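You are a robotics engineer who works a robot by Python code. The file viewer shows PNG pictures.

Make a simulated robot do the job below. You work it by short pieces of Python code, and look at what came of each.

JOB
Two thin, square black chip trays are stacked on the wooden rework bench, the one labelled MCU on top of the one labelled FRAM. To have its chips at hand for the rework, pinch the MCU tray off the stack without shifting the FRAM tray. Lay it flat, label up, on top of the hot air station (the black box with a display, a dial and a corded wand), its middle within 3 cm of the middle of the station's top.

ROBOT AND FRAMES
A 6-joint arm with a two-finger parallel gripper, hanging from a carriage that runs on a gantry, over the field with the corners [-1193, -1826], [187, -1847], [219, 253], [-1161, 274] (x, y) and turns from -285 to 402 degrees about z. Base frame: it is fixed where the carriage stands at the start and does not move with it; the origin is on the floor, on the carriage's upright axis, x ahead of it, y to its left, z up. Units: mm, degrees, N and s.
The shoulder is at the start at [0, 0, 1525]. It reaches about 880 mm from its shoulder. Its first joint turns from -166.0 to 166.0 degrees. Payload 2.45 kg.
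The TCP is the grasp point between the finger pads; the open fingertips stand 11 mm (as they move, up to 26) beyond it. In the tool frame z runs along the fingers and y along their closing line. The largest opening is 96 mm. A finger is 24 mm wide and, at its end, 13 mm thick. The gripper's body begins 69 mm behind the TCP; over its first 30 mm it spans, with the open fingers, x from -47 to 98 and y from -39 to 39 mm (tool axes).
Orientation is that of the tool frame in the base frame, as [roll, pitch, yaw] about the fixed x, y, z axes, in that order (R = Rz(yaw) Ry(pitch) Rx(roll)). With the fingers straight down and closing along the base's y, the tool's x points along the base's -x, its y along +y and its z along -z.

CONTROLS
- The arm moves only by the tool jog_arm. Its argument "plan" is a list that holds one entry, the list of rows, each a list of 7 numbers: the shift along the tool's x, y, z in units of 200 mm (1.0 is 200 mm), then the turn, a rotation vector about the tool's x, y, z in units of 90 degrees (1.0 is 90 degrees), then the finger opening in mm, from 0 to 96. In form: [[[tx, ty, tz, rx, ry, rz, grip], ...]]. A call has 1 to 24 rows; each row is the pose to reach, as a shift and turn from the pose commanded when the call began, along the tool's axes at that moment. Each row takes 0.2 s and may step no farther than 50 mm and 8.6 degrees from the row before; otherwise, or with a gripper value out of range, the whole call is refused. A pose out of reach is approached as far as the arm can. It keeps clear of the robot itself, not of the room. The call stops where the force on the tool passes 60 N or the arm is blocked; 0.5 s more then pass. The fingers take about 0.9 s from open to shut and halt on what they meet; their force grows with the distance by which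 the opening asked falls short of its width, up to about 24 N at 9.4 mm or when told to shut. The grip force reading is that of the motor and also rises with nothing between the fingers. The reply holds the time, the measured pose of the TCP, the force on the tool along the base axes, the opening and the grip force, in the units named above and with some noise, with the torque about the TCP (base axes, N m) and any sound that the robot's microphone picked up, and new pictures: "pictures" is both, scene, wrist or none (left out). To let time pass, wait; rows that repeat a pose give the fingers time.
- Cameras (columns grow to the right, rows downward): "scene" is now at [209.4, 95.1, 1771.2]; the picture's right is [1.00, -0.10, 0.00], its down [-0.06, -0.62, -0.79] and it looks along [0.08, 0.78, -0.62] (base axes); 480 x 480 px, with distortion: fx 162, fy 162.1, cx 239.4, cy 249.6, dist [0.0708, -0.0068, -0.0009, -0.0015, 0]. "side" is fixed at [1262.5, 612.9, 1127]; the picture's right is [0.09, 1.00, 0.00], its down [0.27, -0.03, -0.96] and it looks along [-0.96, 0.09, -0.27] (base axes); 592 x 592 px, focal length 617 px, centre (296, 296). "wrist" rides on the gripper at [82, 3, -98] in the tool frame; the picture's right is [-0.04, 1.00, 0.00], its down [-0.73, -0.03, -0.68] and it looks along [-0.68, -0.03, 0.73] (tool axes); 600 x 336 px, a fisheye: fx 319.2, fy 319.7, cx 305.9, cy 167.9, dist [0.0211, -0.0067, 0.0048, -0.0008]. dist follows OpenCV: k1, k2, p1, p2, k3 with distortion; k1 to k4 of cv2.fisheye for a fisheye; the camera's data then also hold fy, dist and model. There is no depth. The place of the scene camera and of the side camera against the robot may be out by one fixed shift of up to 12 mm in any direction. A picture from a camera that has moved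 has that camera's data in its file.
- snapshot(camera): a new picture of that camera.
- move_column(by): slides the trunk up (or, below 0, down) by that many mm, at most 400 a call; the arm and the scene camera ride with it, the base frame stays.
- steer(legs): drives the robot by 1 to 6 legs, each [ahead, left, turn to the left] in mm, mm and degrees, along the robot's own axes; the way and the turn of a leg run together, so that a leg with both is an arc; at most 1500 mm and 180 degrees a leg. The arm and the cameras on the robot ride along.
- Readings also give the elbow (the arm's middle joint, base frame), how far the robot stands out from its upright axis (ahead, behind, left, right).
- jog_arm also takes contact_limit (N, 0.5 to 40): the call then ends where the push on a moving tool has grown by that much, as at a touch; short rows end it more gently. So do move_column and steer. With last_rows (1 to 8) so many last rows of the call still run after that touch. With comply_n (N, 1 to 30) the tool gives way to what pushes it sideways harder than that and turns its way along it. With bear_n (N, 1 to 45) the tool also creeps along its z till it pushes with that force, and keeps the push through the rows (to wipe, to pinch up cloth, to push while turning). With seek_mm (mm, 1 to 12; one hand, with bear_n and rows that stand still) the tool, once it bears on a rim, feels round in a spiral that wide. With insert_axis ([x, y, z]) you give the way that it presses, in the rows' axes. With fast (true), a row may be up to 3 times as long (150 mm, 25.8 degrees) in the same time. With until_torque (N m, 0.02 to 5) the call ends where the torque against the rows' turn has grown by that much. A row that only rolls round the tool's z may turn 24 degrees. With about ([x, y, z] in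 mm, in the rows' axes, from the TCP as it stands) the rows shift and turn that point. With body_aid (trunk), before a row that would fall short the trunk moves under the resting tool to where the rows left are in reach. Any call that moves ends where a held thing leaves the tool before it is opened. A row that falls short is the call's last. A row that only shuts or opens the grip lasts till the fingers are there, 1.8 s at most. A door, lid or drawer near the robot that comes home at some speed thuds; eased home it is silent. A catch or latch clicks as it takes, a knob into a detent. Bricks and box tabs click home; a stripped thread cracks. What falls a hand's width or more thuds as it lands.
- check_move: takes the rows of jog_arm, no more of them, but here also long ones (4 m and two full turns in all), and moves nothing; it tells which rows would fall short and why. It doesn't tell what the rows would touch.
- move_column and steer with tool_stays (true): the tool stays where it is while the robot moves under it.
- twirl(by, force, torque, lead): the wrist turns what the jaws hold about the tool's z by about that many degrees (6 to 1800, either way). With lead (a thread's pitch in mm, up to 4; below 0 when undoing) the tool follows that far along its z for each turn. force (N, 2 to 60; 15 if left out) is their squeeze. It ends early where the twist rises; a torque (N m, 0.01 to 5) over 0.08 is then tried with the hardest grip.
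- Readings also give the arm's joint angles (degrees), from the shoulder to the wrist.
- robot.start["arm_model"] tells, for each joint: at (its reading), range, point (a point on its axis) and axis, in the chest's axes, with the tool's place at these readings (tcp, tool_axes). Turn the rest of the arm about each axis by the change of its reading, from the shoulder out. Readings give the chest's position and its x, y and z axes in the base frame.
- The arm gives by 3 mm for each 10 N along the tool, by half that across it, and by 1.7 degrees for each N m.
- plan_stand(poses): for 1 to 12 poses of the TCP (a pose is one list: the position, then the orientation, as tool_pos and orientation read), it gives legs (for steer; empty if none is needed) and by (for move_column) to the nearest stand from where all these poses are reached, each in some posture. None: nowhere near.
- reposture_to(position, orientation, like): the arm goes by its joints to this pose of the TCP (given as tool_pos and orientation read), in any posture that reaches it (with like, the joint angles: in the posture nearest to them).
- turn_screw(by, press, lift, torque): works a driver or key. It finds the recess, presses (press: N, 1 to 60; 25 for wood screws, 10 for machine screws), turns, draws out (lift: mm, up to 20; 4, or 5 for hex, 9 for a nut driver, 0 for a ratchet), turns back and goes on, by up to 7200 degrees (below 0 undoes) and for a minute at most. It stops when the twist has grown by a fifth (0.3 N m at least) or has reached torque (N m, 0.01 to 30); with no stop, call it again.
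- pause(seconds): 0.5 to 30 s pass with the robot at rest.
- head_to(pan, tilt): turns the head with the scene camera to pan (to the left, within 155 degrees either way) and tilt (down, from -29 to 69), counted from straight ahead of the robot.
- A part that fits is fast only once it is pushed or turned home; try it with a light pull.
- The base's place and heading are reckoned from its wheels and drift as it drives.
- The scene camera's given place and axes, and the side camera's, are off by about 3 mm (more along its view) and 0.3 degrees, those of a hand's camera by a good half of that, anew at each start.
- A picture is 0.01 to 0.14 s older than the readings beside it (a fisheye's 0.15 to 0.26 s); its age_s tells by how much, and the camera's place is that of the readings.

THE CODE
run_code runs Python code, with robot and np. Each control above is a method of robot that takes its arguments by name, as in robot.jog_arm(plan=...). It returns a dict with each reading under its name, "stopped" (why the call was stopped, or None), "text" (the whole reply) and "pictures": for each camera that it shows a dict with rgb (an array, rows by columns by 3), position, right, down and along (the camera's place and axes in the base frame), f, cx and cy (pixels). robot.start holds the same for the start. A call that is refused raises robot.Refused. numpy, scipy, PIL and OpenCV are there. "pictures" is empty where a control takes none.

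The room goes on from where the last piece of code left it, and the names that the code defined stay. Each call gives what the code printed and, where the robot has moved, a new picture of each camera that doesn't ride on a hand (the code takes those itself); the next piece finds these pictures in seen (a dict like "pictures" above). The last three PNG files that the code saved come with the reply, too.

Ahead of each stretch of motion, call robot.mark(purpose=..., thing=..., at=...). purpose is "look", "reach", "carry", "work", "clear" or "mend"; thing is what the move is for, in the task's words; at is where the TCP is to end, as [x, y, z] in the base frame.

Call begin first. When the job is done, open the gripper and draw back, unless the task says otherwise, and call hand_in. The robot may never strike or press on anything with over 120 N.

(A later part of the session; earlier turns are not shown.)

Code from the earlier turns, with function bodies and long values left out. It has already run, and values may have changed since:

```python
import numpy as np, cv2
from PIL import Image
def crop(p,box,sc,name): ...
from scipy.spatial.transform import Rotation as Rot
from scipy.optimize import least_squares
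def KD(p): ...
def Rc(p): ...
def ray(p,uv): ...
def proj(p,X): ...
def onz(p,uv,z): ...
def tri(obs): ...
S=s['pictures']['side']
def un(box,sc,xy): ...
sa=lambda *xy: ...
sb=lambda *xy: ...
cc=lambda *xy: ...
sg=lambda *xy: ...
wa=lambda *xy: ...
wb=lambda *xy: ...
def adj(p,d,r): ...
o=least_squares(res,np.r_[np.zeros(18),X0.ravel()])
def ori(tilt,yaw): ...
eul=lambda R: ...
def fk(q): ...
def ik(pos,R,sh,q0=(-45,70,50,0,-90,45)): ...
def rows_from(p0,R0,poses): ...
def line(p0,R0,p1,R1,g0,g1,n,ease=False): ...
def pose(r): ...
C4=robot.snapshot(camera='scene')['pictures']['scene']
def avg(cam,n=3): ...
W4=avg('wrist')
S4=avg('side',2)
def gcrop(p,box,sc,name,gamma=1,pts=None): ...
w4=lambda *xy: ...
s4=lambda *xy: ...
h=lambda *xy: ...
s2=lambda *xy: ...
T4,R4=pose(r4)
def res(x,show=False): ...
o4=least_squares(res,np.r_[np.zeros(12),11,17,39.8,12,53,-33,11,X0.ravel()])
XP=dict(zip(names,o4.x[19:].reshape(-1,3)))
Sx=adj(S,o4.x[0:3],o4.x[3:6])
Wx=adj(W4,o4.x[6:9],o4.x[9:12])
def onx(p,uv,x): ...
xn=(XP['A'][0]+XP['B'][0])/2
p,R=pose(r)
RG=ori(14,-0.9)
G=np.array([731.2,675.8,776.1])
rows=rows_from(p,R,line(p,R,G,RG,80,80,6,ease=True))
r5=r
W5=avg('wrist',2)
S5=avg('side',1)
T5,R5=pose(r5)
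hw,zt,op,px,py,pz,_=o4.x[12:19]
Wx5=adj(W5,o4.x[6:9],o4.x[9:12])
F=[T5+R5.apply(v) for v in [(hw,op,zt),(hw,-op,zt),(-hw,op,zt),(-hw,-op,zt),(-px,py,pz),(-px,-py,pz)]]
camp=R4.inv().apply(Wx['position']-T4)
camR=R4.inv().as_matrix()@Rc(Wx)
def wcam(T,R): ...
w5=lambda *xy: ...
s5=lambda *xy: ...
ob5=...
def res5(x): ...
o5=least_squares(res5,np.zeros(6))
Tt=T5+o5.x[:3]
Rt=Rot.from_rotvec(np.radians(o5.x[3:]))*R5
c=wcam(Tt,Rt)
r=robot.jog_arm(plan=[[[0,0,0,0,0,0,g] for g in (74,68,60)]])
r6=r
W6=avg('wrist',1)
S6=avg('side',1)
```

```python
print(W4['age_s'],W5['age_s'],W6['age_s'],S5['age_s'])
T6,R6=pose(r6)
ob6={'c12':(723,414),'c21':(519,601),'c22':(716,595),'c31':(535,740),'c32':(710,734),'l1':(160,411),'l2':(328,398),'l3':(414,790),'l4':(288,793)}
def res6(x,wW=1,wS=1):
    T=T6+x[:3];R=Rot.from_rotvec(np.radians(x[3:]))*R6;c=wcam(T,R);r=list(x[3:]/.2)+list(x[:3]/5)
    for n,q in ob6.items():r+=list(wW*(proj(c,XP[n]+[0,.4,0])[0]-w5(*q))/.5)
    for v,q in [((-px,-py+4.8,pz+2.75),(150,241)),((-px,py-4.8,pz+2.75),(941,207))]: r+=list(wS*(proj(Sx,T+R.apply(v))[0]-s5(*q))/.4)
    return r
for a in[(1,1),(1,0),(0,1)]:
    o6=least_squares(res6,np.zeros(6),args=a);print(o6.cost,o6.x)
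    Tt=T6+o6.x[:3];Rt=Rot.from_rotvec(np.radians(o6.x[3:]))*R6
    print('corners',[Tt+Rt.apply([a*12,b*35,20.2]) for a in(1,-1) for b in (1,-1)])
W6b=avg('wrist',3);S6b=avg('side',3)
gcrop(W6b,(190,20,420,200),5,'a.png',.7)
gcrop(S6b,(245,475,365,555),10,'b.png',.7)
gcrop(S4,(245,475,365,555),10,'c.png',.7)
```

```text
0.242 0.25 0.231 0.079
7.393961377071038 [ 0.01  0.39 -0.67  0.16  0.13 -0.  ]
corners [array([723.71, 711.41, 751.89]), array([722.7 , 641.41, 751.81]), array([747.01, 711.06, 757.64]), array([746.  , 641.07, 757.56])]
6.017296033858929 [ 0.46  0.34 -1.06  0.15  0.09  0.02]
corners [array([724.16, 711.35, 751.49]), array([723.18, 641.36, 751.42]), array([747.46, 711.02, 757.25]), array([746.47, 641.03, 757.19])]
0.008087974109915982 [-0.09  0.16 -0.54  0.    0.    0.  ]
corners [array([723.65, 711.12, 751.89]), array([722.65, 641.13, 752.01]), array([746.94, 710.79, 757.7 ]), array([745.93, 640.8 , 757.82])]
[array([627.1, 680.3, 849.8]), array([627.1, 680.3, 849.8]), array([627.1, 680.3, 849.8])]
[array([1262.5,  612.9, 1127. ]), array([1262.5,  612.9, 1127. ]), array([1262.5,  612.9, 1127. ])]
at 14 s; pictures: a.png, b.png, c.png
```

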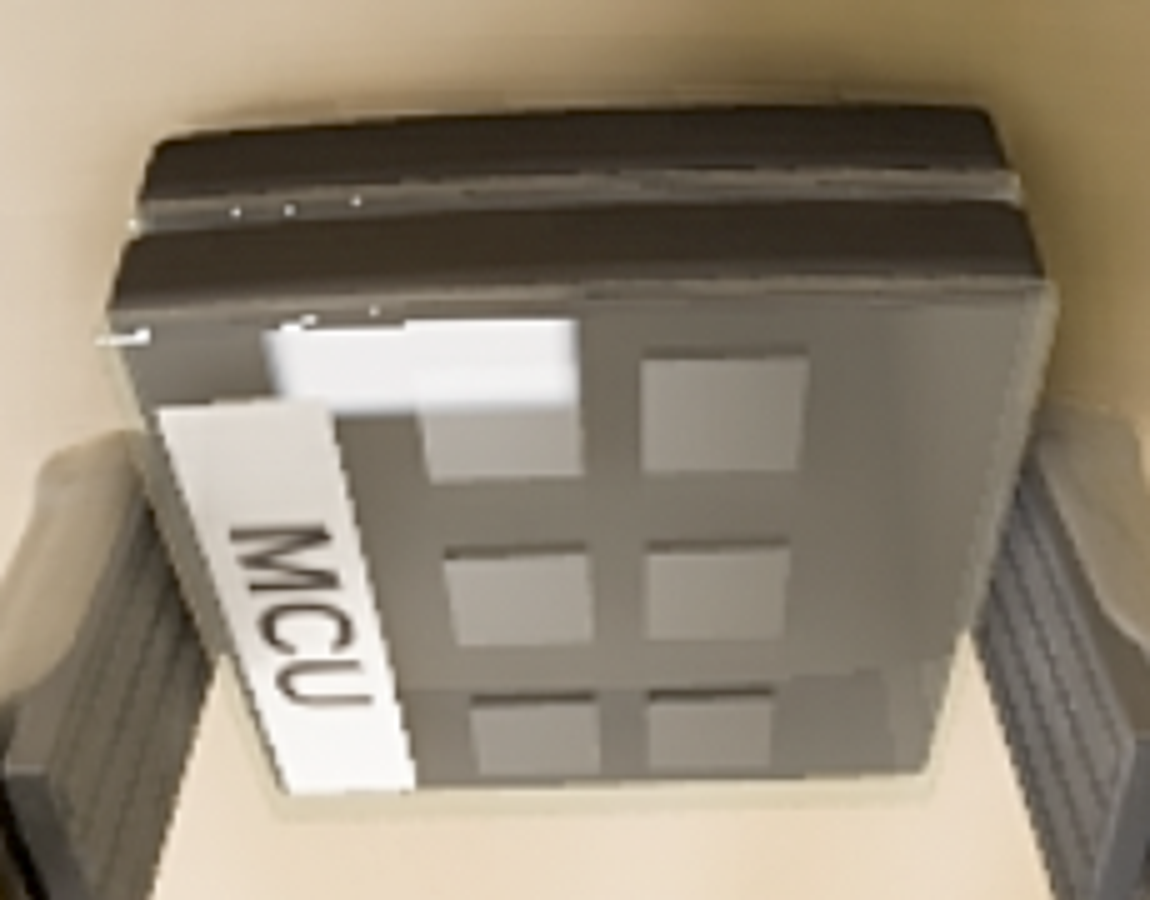

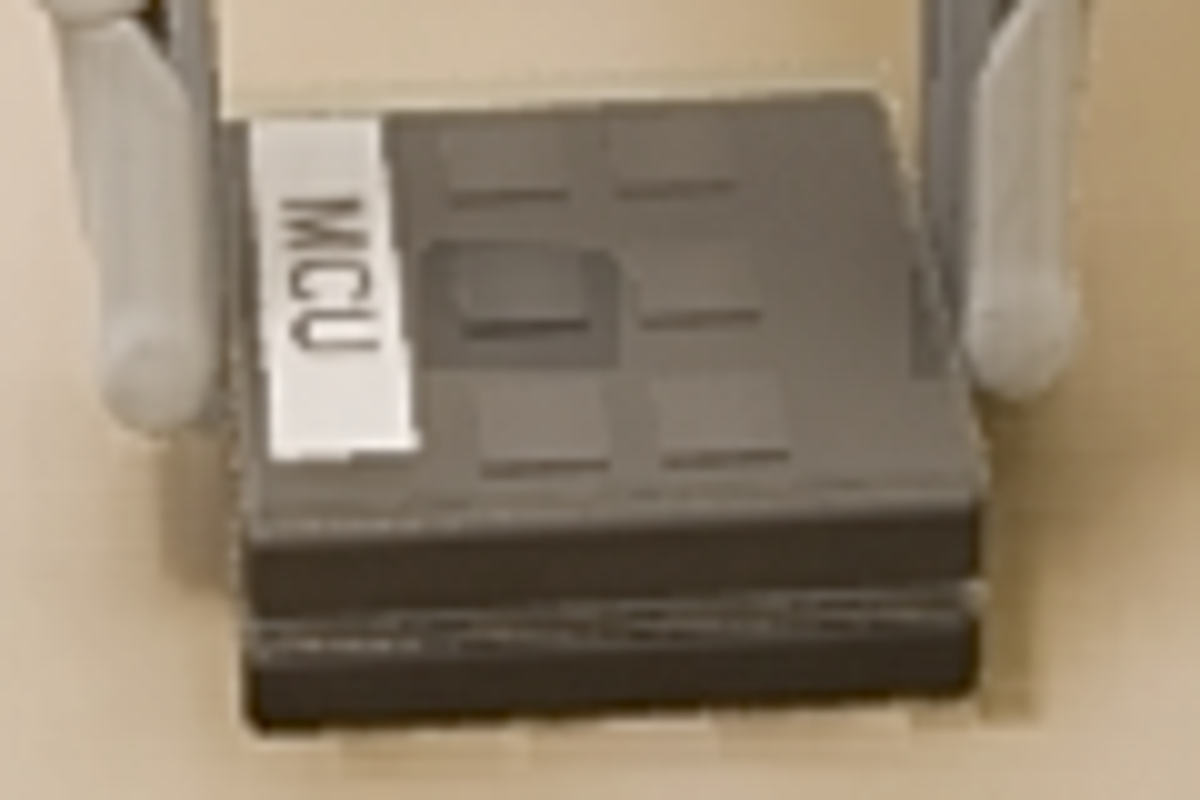

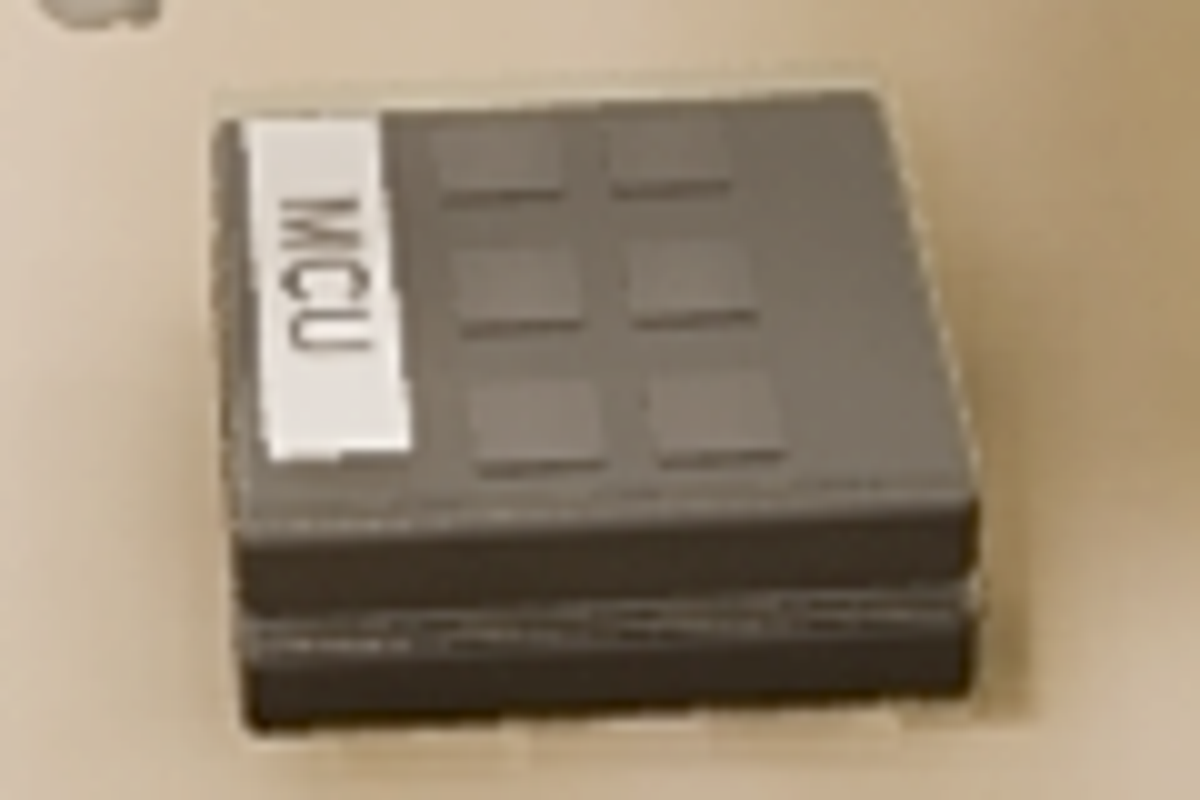

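```python
import time
p,R=pose(r)
robot.mark(purpose='carry',thing='MCU tray',at=(p+[0,0,8]).tolist())
r=robot.jog_arm(plan=[rows_from(p,R,line(p,R,p+[0,0,8],R,60,60,3))]);print(r['text']);r7=r
time.sleep(.3)
S7=avg('side',1);W7=avg('wrist',1)
gcrop(W7,(190,10,420,200),5,'a.png',.7)
gcrop(S7,(245,475,365,555),10,'b.png',.7)
```

```text
clock: 14.7
tool_pos: [730.0, 674.6, 782.6]
orientation: [-179.9, 14.0, 179.2]
force: [-0.4, 0.3, -0.5]
wrist_torque: [0.01, 0.02, 0.02]
gripper_width: 70.0
grasp_force: 22.0
joint angles: [-43.1, 61.3, 0.0, 37.3, -9.7, -88.5, 43.0]
elbow: [453.1, 465.3, 988.1]
joints allow a turn about the tool's z of: [130.0, -210.0]
trunk travel left (down, up): [-79.0, 523.0]
robot x, y, heading: [215.4, 244.9, -0.2]
stands out: [543.0, 97.0, 488.0, 97.0]
chest position: [211.2, 244.5, 1124.8]
chest axes: [[1.0, -0.0032, -0.0001], [0.0032, 1.0, -0.0001], [0.0001, 0.0001, 1.0]]
head pan, tilt: [84.4, 38.3]
[array([1262.5,  612.9, 1127. ])]
[array([627. , 678.5, 857.3])]
at 15 s; pictures: scene, side, a.png, b.png
```

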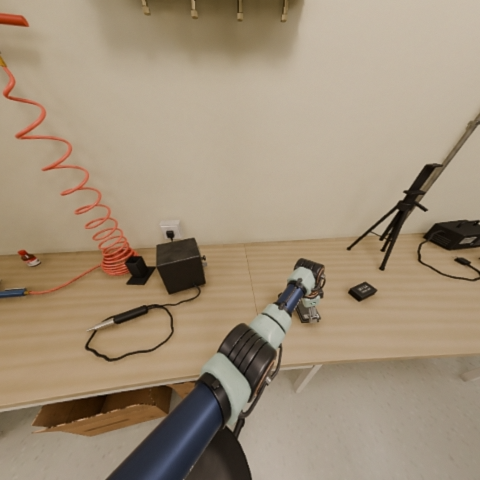

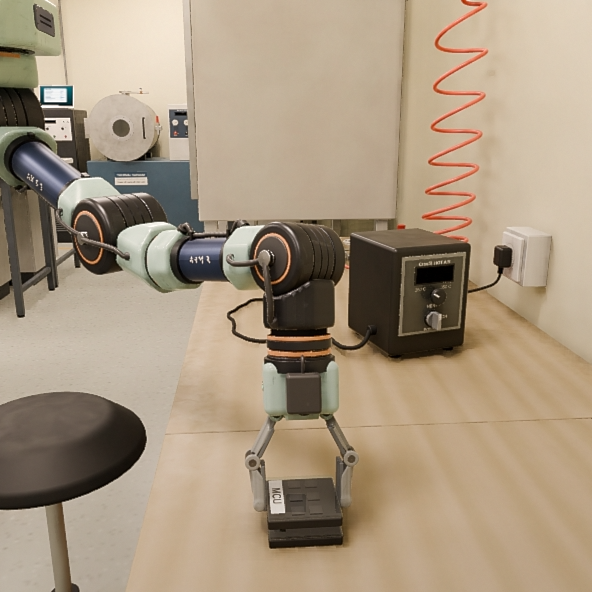

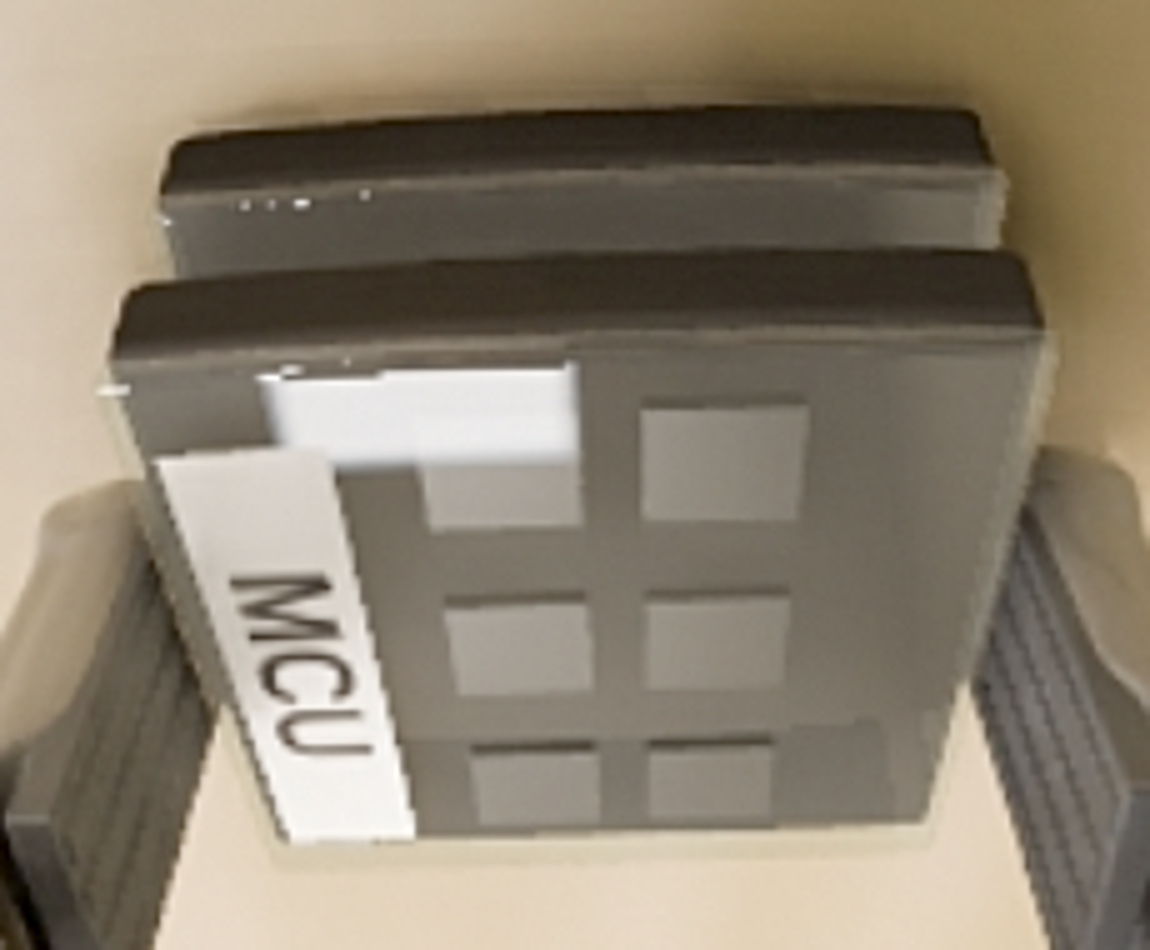

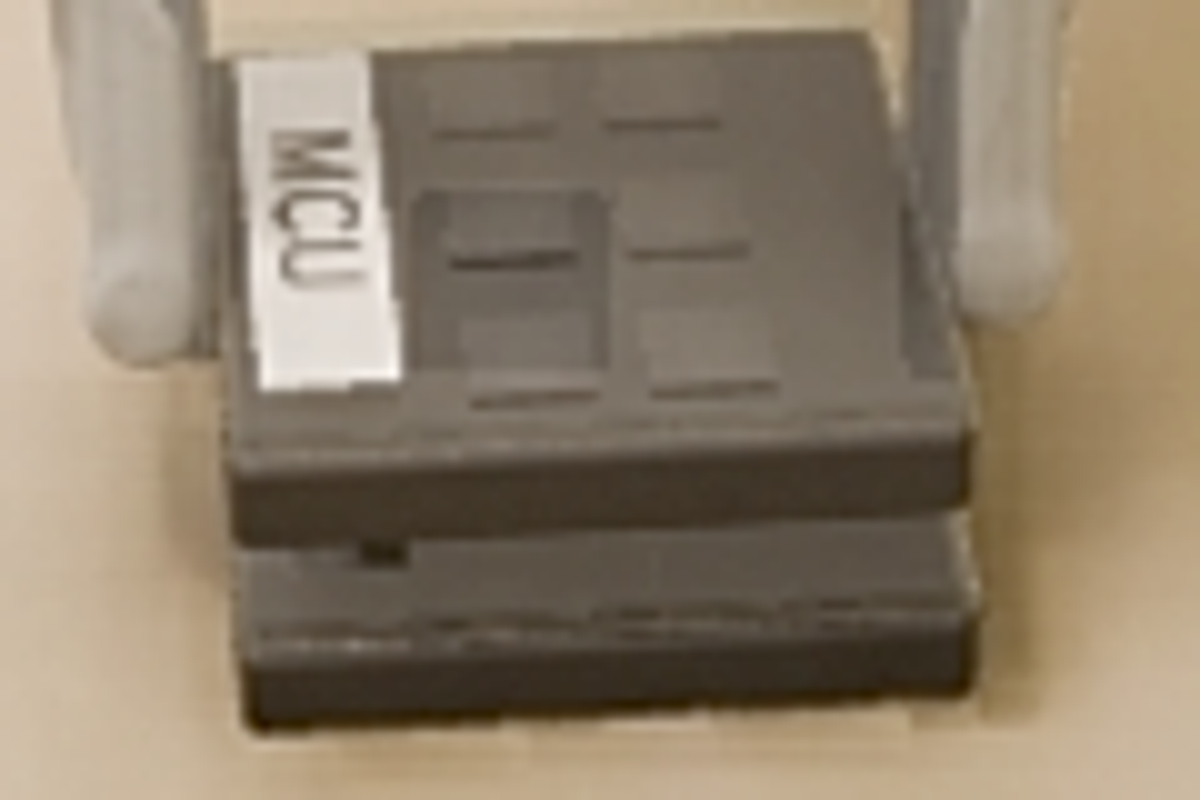

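```python
c4=lambda *xy:un((145,225),12,xy)
C41=adj(C4,o.x[6:9],o.x[9:12])
for Cx in (C4,C41,adj(C4,o4.x[:3],np.zeros(3))):
    P=[]
    for a,b in [((185,143),(137,495)),((590,108),(138,243)),((903,200),(592,152)),((450,240),(660,372))]:
        X,e=tri([(Sx,sb(*a)),(Cx,c4(*b))]);P.append(X);print(X,e)
    P=np.array(P);print('mid',P.mean(0),np.linalg.norm(P-np.roll(P,1,0),axis=1), np.degrees(np.arctan2(*(P[3]-P[0])[1::-1])))
p,R=pose(r);sh=np.array(r['chest position'])
off=np.array([734.3,676.2,751.5])-np.array([730.1,676.2,774.3])  # tray bottom middle from TCP
for yaw in (45,60,75,104):
  Rz=Rot.from_euler('z',yaw,degrees=True)
  for dz in (0,25,45):
    tg=np.array([214,918,931+dz])-Rz.apply(off)
    print(yaw,dz,tg,ik(tg,Rz*R,sh))
```

```text
[149.64 827.68 928.58] [array([ 0.6, -0.7]), array([0. , 0.4])]
[111.49 965.5  930.64] [array([ 0.4, -0.5]), array([0. , 0.2])]
[ 270.04 1009.58  930.65] [array([ 0.8, -1.1]), array([0. , 0.5])]
[308.7  870.42 929.47] [array([ 0.8, -1. ]), array([0. , 0.5])]
mid [209.97 918.29 929.84] [164.71 143.02 164.57 144.44] 15.039148178898365
[151.14 825.84 927.11] [array([-0.3,  0.3]), array([-0. , -0.2])]
[113.29 963.53 929.06] [array([-0.4,  0.5]), array([-0. , -0.3])]
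[ 271.99 1007.4   929.04] [array([-0.1,  0.1]), array([-0. , -0.1])]
[310.36 868.43 927.95] [array([-0.2,  0.2]), array([-0. , -0.1])]
mid [211.69 916.3  928.29] [164.82 142.81 164.65 144.18] 14.975812139763853
[151.04 827.51 928.93] [array([ 0.6, -0.7]), array([0. , 0.5])]
[112.88 964.89 930.64] [array([ 0.3, -0.3]), array([0. , 0.2])]
[ 269.57 1009.5   930.18] [array([ 0.6, -0.8]), array([0. , 0.4])]
[308.02 870.58 929.31] [array([ 0.8, -1. ]), array([0. , 0.5])]
mid [210.38 918.12 929.76] [162.78 142.6  162.91 144.14] 15.342610643559407
45 0 [211.03 915.03 953.8 ] (array([ -93.52,   73.2 ,   44.96,  -11.23, -108.67,   44.84]), 0.0, array([ 189.79,  593.29, 1057.42]))
45 25 [211.03 915.03 978.8 ] (array([ -93.52,   76.09,   43.54,  -11.33, -110.12,   44.53]), 0.0, array([ 189.61,  596.24, 1075.13]))
45 45 [211.03 915.03 998.8 ] (array([ -93.52,   78.63,   41.88,  -11.4 , -110.98,   44.35]), 0.0, array([ 189.49,  598.09, 1090.81]))
60 0 [211.9  914.36 953.8 ] (array([ -92.49,   70.61,   50.74,   -8.18, -109.46,   29.77]), 0.0, array([ 196.19,  590.22, 1041.71]))
60 25 [211.9  914.36 978.8 ] (array([ -92.49,   73.45,   49.52,   -8.27, -111.05,   29.52]), 0.0, array([ 196.03,  593.9 , 1058.93]))
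60 45 [211.9  914.36 998.8 ] (array([ -92.49,   75.9 ,   48.11,   -8.33, -112.08,   29.36]), 0.0, array([ 195.92,  596.4 , 1073.95]))
75 0 [212.91 913.94 953.8 ] (array([ -91.23,   69.13,   54.07,   -4.42, -109.77,   15.06]), 0.0, array([ 203.82,  588.2 , 1032.8 ]))
75 25 [212.91 913.94 978.8 ] (array([ -91.23,   71.95,   52.93,   -4.47, -111.45,   14.92]), 0.0, array([ 203.73,  592.31, 1049.81]))
75 45 [212.91 913.94 998.8 ] (array([ -91.23,   74.37,   51.63,   -4.5 , -112.56,   14.83]), 0.0, array([ 203.67,  595.17, 1064.57]))
104 0 [215.02 913.92 953.8 ] (array([ -88.55,   68.96,   54.45,    3.63, -109.8 ,  -13.  ]), 0.0, array([ 219.93,  587.9 , 1031.78]))
104 25 [215.02 913.92 978.8 ] (array([ -88.55,   71.78,   53.33,    3.67, -111.48,  -12.89]), 0.0, array([ 220.03,  592.05, 1048.77]))
104 45 [215.02 913.92 998.8 ] (array([ -88.55,   74.2 ,   52.03,    3.7 , -112.61,  -12.81]), 0.0, array([ 220.11,  594.95, 1063.5 ]))
at 15 s; pictures: none, as the robot has not moved
```

```python
from scipy.interpolate import PchipInterpolator
p,R=pose(r);YAW=50;Rz=Rot.from_euler('z',YAW,degrees=True)
E=np.array([211,917.5,930.5+20])-Rz.apply(off)
a0=np.arctan2(*(p-sh)[1::-1]);a1=np.arctan2(*(E-sh)[1::-1]);ra0=np.linalg.norm((p-sh)[:2]);ra1=np.linalg.norm((E-sh)[:2])
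k=[0,.06,.2,.4,.62,.8,.93,1]
fa=PchipInterpolator(k,[0,.012,.11,.32,.58,.81,.96,1]);fz=PchipInterpolator(k,[p[2],820,890,960,998,1000,990,E[2]])
def path(u):
    f=float(fa(u));a=a0+(a1-a0)*f;ra=ra0+(ra1-ra0)*f-25*np.sin(np.pi*f)
    return np.array([sh[0]+ra*np.cos(a),sh[1]+ra*np.sin(a),float(fz(u))]),Rot.from_euler('z',YAW*f,degrees=True)*R,60
ps=[path(.5-.5*np.cos(np.pi*i/24)) for i in range(1,25)]
last=p
for q,Rq,_ in ps:
    j=ik(q,Rq,sh);print(q,round(np.linalg.norm(q-last),1),j[0],j[1]);last=q
rows=rows_from(p,R,ps)
c=robot.check_move(plan=[rows]);print(c['text'])
assert 'every row is in reach' in c['text']
robot.mark(purpose='carry',thing='MCU tray',at=E.tolist())
r=robot.jog_arm(plan=[rows]);print(r['text']);r8=r
time.sleep(.3)
S8=avg('side',1);C8=avg('scene',1);W8=avg('wrist',1)
Image.fromarray(W8['rgb']).resize((1200,672),Image.BICUBIC).save('a.png')
gcrop(S8,(335,150,485,270),8,'b.png',.7)
```

```text
[729.88 674.71 785.42] 2.8 [-42.85  61.45  37.76  -9.68 -89.07  42.94] 0.0
[729.21 675.32 793.75] 8.4 [-42.92  61.57  39.07  -9.68 -90.48  42.7 ] 0.0
[727.31 677.05 807.04] 13.5 [-43.14  61.85  40.99  -9.69 -92.65  42.34] 0.0
[723.65 680.33 823.92] 17.6 [-43.56  62.34  43.16  -9.72 -95.27  41.9 ] 0.0
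[715.37 687.59 843.74] 22.7 [-44.5   62.96  45.62  -9.79 -98.31  41.39] 0.0
[700.72 699.89 865.74] 29.1 [ -46.13   63.7    48.28   -9.9  -101.67   40.83] 0.0
[681.29 715.24 888.16] 33.4 [ -48.26   64.6    50.75  -10.04 -104.99   40.27] 0.0
[657.78 732.52 910.46] 36.7 [ -50.78   65.66   52.88  -10.22 -108.15   39.73] 0.0
[627.82 752.8  932.69] 42.5 [ -53.93   66.86   54.78  -10.43 -111.2    39.2 ] 0.0
[593.44 774.07 952.46] 45.0 [ -57.47   68.05   56.23  -10.65 -113.8    38.73] 0.0
[557.24 794.54 968.18] 44.5 [ -61.14   69.13   57.13  -10.83 -115.75   38.38] 0.0
[518.63 814.51 982.83] 45.9 [ -64.99   70.39   57.4   -10.99 -117.27   38.11] 0.0
[478.22 833.62 993.87] 46.0 [ -68.95   71.55   57.11  -11.08 -118.13   37.97] 0.0
[437.   851.35 998.19] 45.1 [ -72.92   72.22   56.5   -11.1  -118.2    38.  ] 0.0
[394.54 867.76 999.22] 45.5 [ -76.93   72.79   55.4   -11.05 -117.68   38.14] 0.0
[352.87 881.95 999.83] 44.0 [ -80.78   73.56   53.73  -10.97 -116.81   38.36] 0.0
[315.01 893.09 999.98] 39.5 [ -84.2    74.42   51.78  -10.87 -115.73   38.61] 0.0
[279.3  901.94 997.9 ] 36.9 [ -87.36   75.1    49.76  -10.76 -114.42   38.91] 0.0
[249.65 907.98 993.89] 30.5 [ -89.94   75.48   48.04  -10.65 -113.11   39.19] 0.0
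[230.56 911.2  989.61] 19.8 [ -91.58   75.56   46.97  -10.58 -112.14   39.39] 0.0
[219.25 912.86 983.92] 12.8 [ -92.55   75.23   46.54  -10.52 -111.39   39.55] 0.0
[212.57 913.75 978.28] 8.8 [ -93.12   74.77   46.42  -10.48 -110.82   39.66] 0.0
[209.27 914.16 974.56] 5.0 [ -93.4    74.44   46.4   -10.46 -110.48   39.73] 0.0
[208.3  914.28 973.3 ] 1.6 [ -93.48   74.32   46.41  -10.45 -110.37   39.75] 0.0
would fall short: row 12, 13, 14, 15, 16, 17, 18, 19, 20, 21, 22, 23, 24 (row 12: joint 5 at its end (1 is at the shoulder); short by 46.0 mm and 4.0 degrees; another posture of the arm reaches the last pose; with body_aid the robot looks for a place from which the rows are in reach)
Traceback (most recent call last):
  File "code18", line 17, in <module>
    assert 'every row is in reach' in c['text']
           ^^^^^^^^^^^^^^^^^^^^^^^^^^^^^^^^^^^^
AssertionError
at 15 s; pictures: scene, side
```

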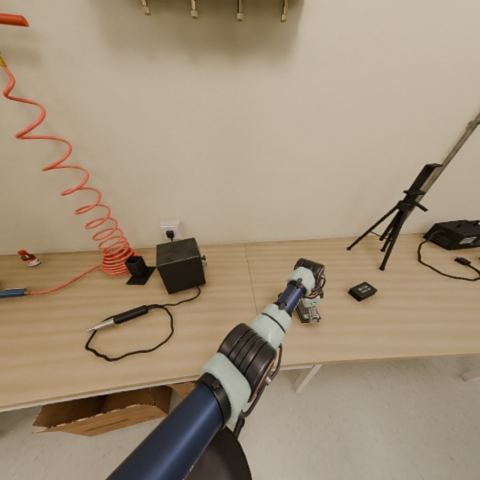

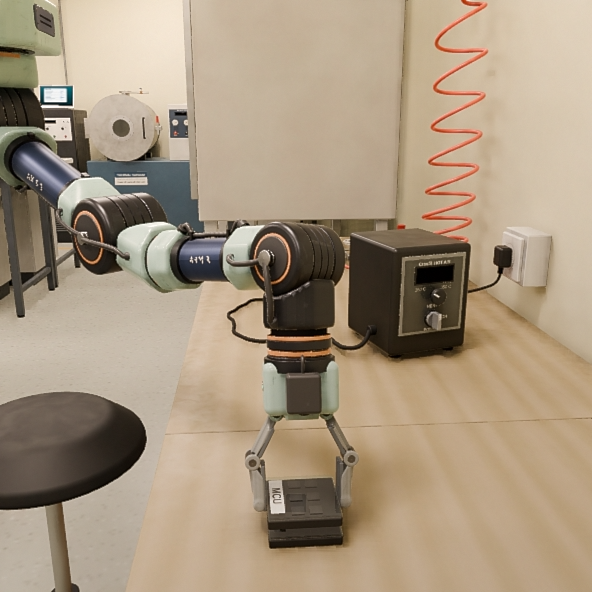

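```python
fz=PchipInterpolator(k,[p[2],820,888,955,992,994,987,E[2]])
def path(u):
    f=float(fa(u));a=a0+(a1-a0)*f;ra=ra0+(ra1-ra0)*f
    return np.array([sh[0]+ra*np.cos(a),sh[1]+ra*np.sin(a),float(fz(u))]),Rot.from_euler('z',YAW*f,degrees=True)*R,60
ps=[path(.5-.5*np.cos(np.pi*i/24)) for i in range(1,25)]
print('j5 min',min(ik(q,Rq,sh)[0][4] for q,Rq,_ in ps),'step',np.linalg.norm(np.diff([q for q,_,_ in ps],axis=0),axis=1).max())
rows=rows_from(p,R,ps)
c=robot.check_move(plan=[rows]);print(c['text'])
assert 'every row is in reach' in c['text']
robot.mark(purpose='carry',thing='MCU tray',at=E.tolist())
r=robot.jog_arm(plan=[rows]);print(r['text']);r8=r
time.sleep(.3)
S8=avg('side',1);C8=avg('scene',1);W8=avg('wrist',1)
Image.fromarray(W8['rgb']).resize((1200,672),Image.BICUBIC).save('a.png')
gcrop(S8,(335,150,485,270),8,'b.png',.7)
```

```text
j5 min -111.17542267504162 step 47.63228031539067
every row is in reach
clock: 19.9
tool_pos: [210.7, 913.9, 974.6]
orientation: [180.0, 14.1, -131.0]
force: [1.3, -0.3, 0.4]
wrist_torque: [0.03, 0.01, -0.01]
gripper_width: 70.0
grasp_force: 22.6
joint angles: [-93.4, 74.4, 0.0, 46.3, -10.4, -110.3, 39.7]
elbow: [190.1, 594.9, 1067.6]
joints allow a turn about the tool's z of: [130.0, -210.0]
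trunk travel left (down, up): [-79.0, 523.0]
robot x, y, heading: [215.4, 244.9, -0.2]
stands out: [319.0, 100.0, 714.0, 94.0]
chest position: [211.3, 244.7, 1124.8]
chest axes: [[1.0, -0.0032, 0.0], [0.0032, 1.0, 0.0001], [0.0, -0.0001, 1.0]]
head pan, tilt: [84.4, 38.3]
[array([1262.5,  612.9, 1127. ])]
[array([ 421.7,  339. , 1372. ])]
[array([ 140.9,  838.7, 1050. ])]
at 20 s; pictures: scene, side, a.png, b.png
```

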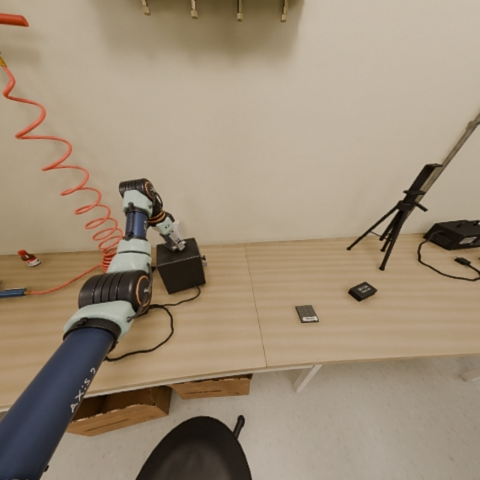

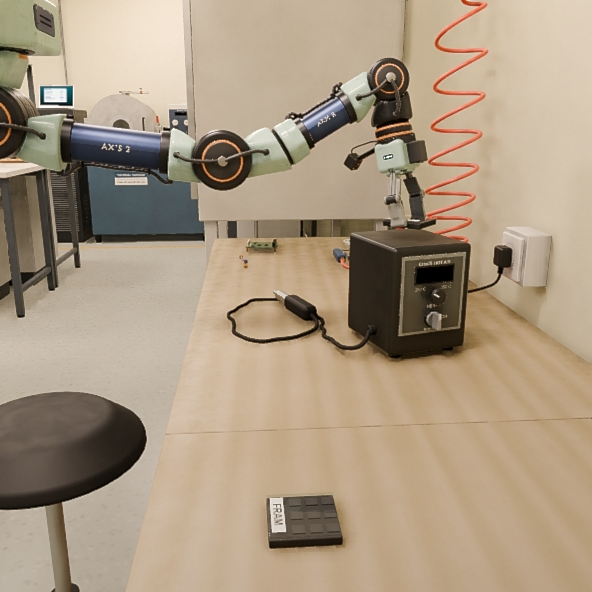

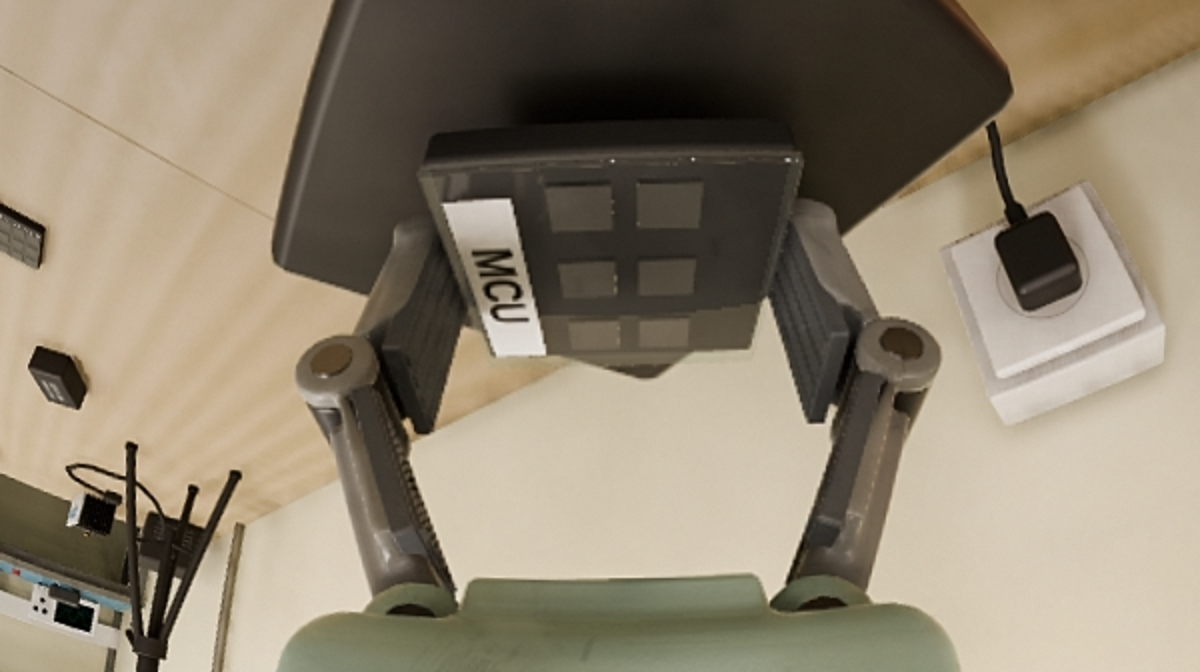

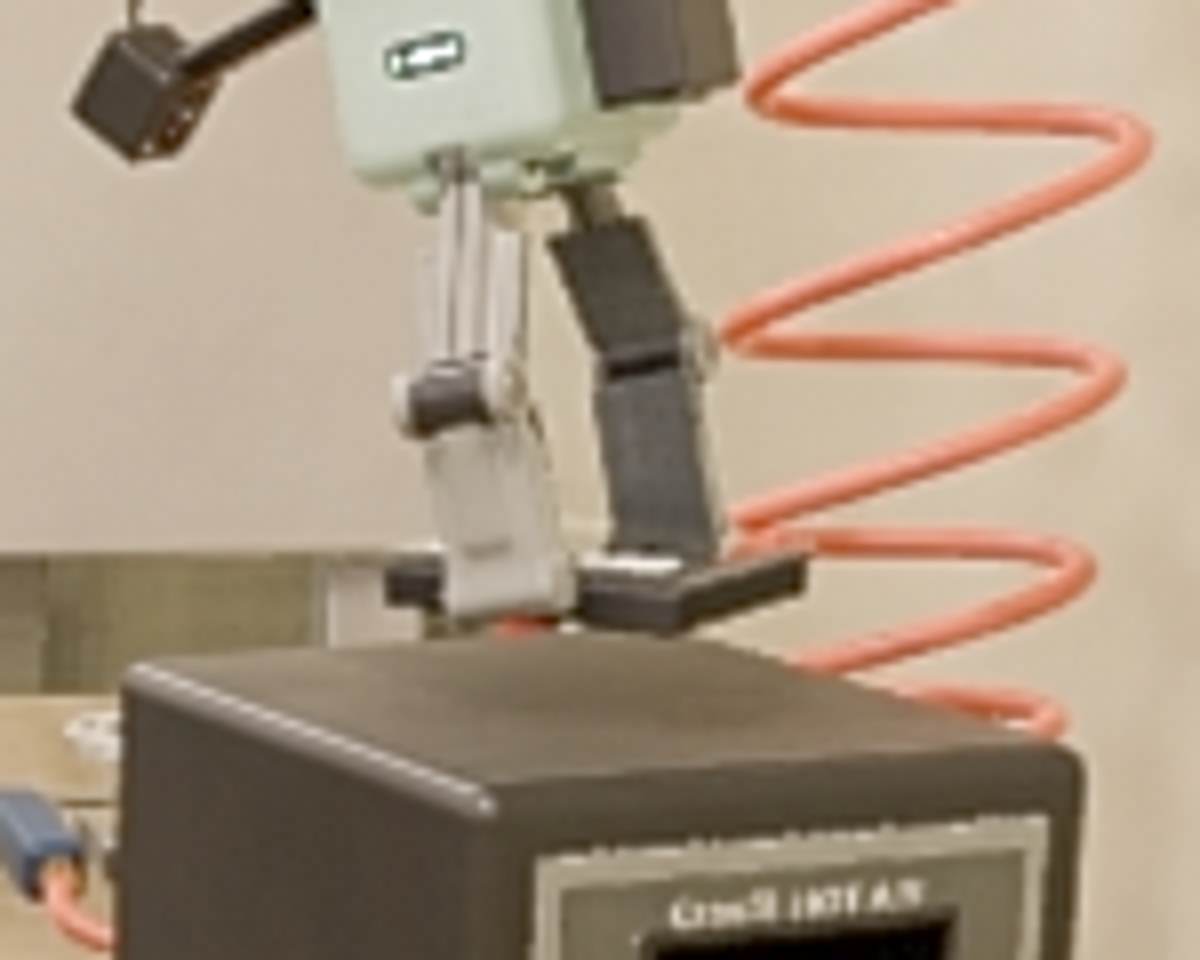

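```python
p,R=pose(r);c=wcam(p,R)
Q=np.array([onz(c,h(*q),929) for q in [(270,264),(1017,92),(645,382)]]);print(Q,'mid',Q[:2].mean(0),'tray',p+Rz.apply(off))
mid=(Q[:2].mean(0)+[211,917.5,930])/2
assert np.linalg.norm((mid-p-Rz.apply(off))[:2])<8
E2=np.r_[mid[:2],930.5]-Rz.apply(off)
zs=[p[2]-5,p[2]-10,p[2]-14]+list(np.arange(p[2]-16.5,E2[2]-5,-1.2))
ps=[(np.r_[p[:2]+(E2-p)[:2]*min(1,(i+1)/3),z],R,60) for i,z in enumerate(zs)]
robot.mark(purpose='carry',thing='MCU tray',at=E2.tolist())
r=robot.jog_arm(plan=[rows_from(p,R,ps)],contact_limit=2.5);print(r['stopped'],r['text']);r9=r
time.sleep(.3)
S9=avg('side',1);W9=avg('wrist',1)
Image.fromarray(W9['rgb']).resize((1200,672),Image.BICUBIC).save('a.png')
gcrop(S9,(335,150,485,270),8,'b.png',.7)
```

```text
[[ 314.67  865.75  929.  ]
 [ 118.37  961.46  929.  ]
 [ 278.67 1004.23  929.  ]] mid [216.52 913.6  929.  ] tray [213.4  917.12 951.8 ]
stopped in row 9: the force on the tool changed by as much as was asked; the commanded pose now lies on the row's line, as far along as the tool got clock: 22.1
tool_pos: [210.2, 913.1, 956.2]
orientation: [180.0, 14.0, -131.0]
force: [-0.3, -1.1, 0.0]
wrist_torque: [-0.03, 0.03, -0.01]
gripper_width: 70.0
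grasp_force: 22.9
joint angles: [-93.5, 72.0, 0.0, 47.9, -10.3, -109.5, 39.9]
elbow: [190.5, 591.0, 1048.9]
joints allow a turn about the tool's z of: [130.0, -210.0]
trunk travel left (down, up): [-79.0, 523.0]
robot x, y, heading: [215.4, 244.9, -0.2]
stands out: [319.0, 101.0, 713.0, 94.0]
chest position: [211.2, 244.6, 1124.7]
chest axes: [[1.0, -0.0032, 0.0], [0.0032, 1.0, 0.0], [0.0, 0.0, 1.0]]
head pan, tilt: [84.4, 38.3]
stopped in row 9: the force on the tool changed by as much as was asked; the commanded pose now lies on the row's line, as far along as the tool got
[array([1262.5,  612.9, 1127. ])]
[array([ 140.9,  837.2, 1030.9])]
at 22 s; pictures: scene, side, a.png, b.png
```

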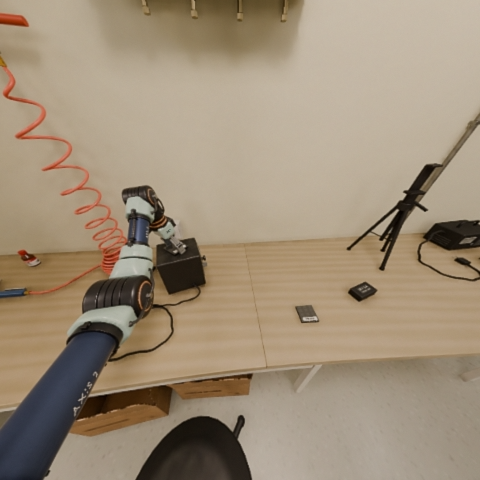

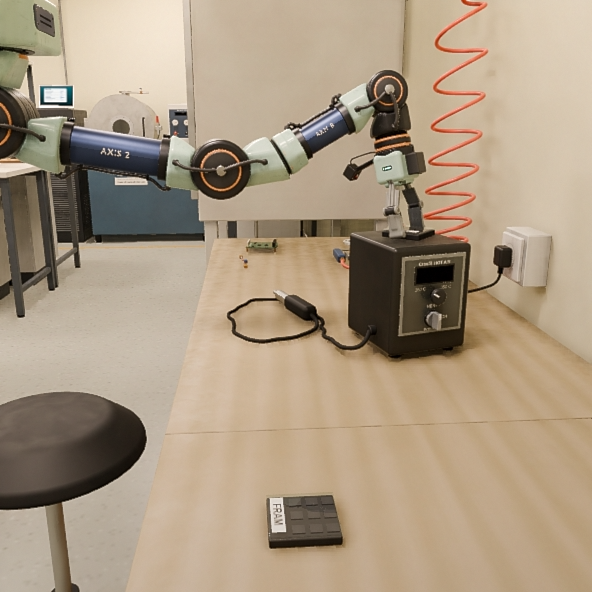

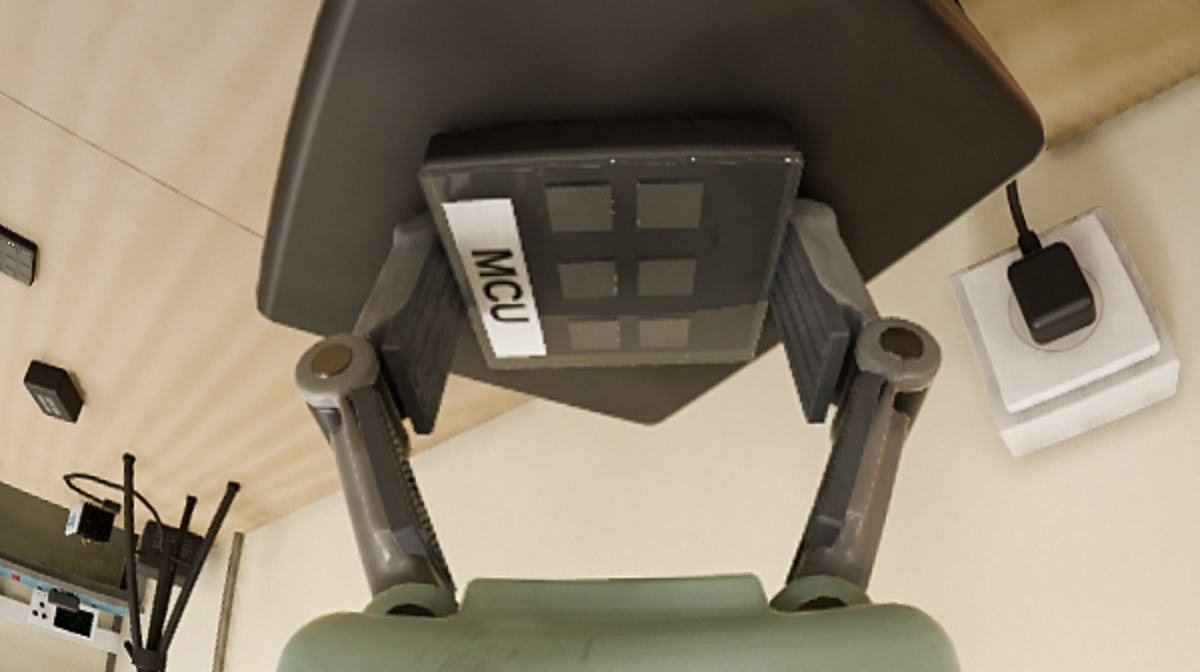

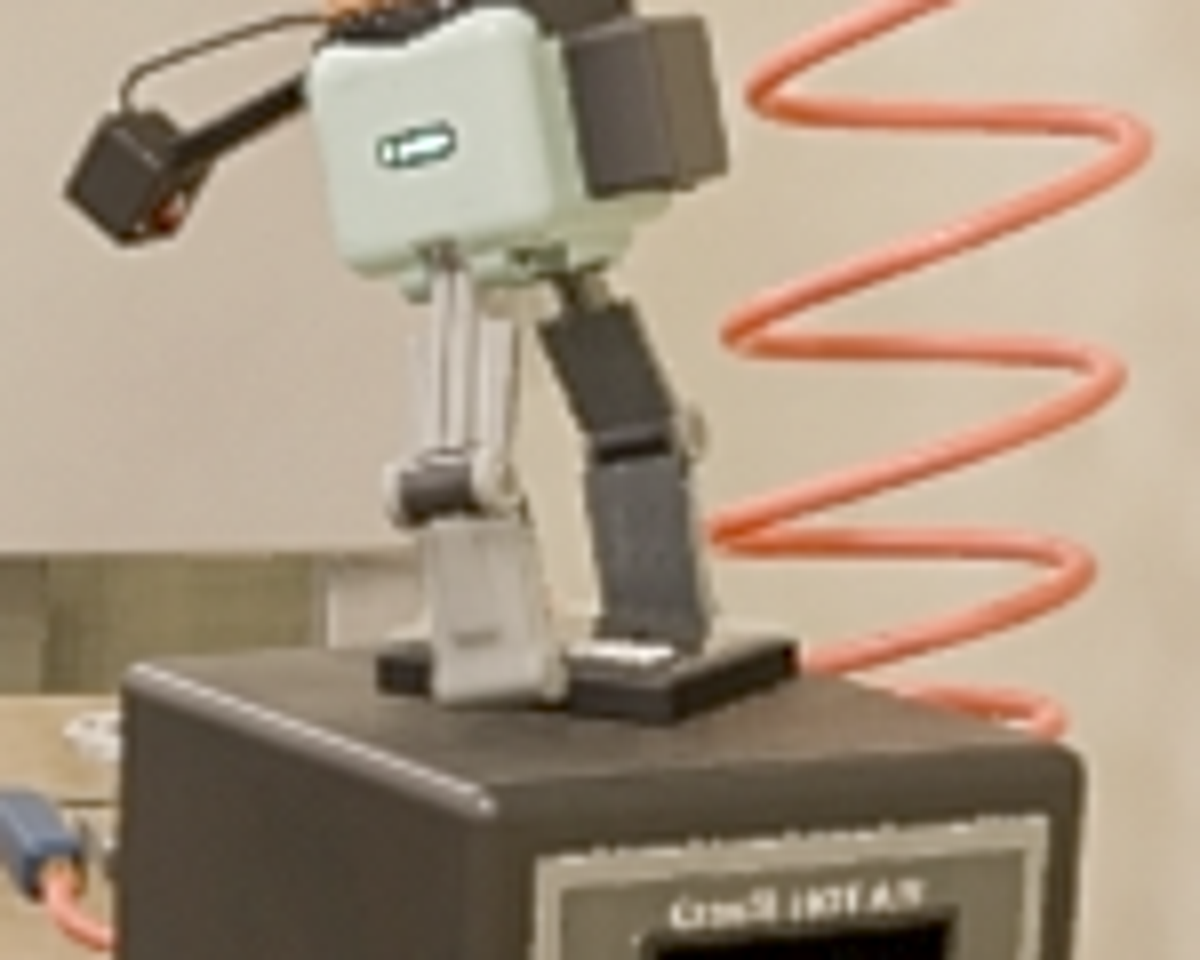

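```python
p,R=pose(r);U=p+[0,-3,115]
ps=[(p,R,74),(p,R,86)]+line(p,R,U,R,86,96,6,ease=True)
rows=rows_from(p,R,ps)
c=robot.check_move(plan=[rows]);print(c['text'])
assert 'every row is in reach' in c['text']
robot.mark(purpose='clear',thing='MCU tray',at=U.tolist())
r=robot.jog_arm(plan=[rows]);print(r['text'])
time.sleep(.4)
S10=avg('side',2);W10=avg('wrist',1);C10=avg('scene',1)
Image.fromarray(W10['rgb']).resize((1200,672),Image.BICUBIC).save('a.png')
gcrop(S10,(335,150,485,270),8,'b.png',.7)
a=np.hstack([S['rgb'][475:560,255:355],S10['rgb'][475:560,255:355]]);b=np.hstack([S['rgb'][245:365,380:480],S10['rgb'][245:365,380:480]])
cc_=cv2.resize(C10['rgb'][225:293,150:210],(180,205),interpolation=cv2.INTER_CUBIC)
Image.fromarray(np.hstack([np.vstack([a,b]),cc_])).resize((380*4,205*4),Image.BICUBIC).save('c.png')
```

```text
every row is in reach
clock: 24.6
tool_pos: [210.3, 910.0, 1071.6]
orientation: [180.0, 14.1, -131.0]
force: [-0.4, 0.2, -0.1]
wrist_torque: [-0.01, 0.0, -0.01]
gripper_width: 93.6
grasp_force: 0.1
joint angles: [-93.5, 86.9, 0.0, 38.0, -10.7, -114.3, 39.0]
elbow: [191.2, 599.3, 1141.8]
joints allow a turn about the tool's z of: [130.0, -210.0]
trunk travel left (down, up): [-79.0, 523.0]
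robot x, y, heading: [215.4, 244.9, -0.2]
stands out: [319.0, 101.0, 715.0, 94.0]
chest position: [211.2, 244.6, 1124.7]
chest axes: [[1.0, -0.0032, 0.0], [0.0032, 1.0, 0.0], [0.0, 0.0, 1.0]]
head pan, tilt: [84.4, 38.3]
[array([1262.5,  612.9, 1127. ]), array([1262.5,  612.9, 1127. ])]
[array([ 139.7,  834. , 1146.3])]
[array([ 421.6,  338.9, 1371.9])]
at 25 s; pictures: scene, side, a.png, b.png, c.png
```

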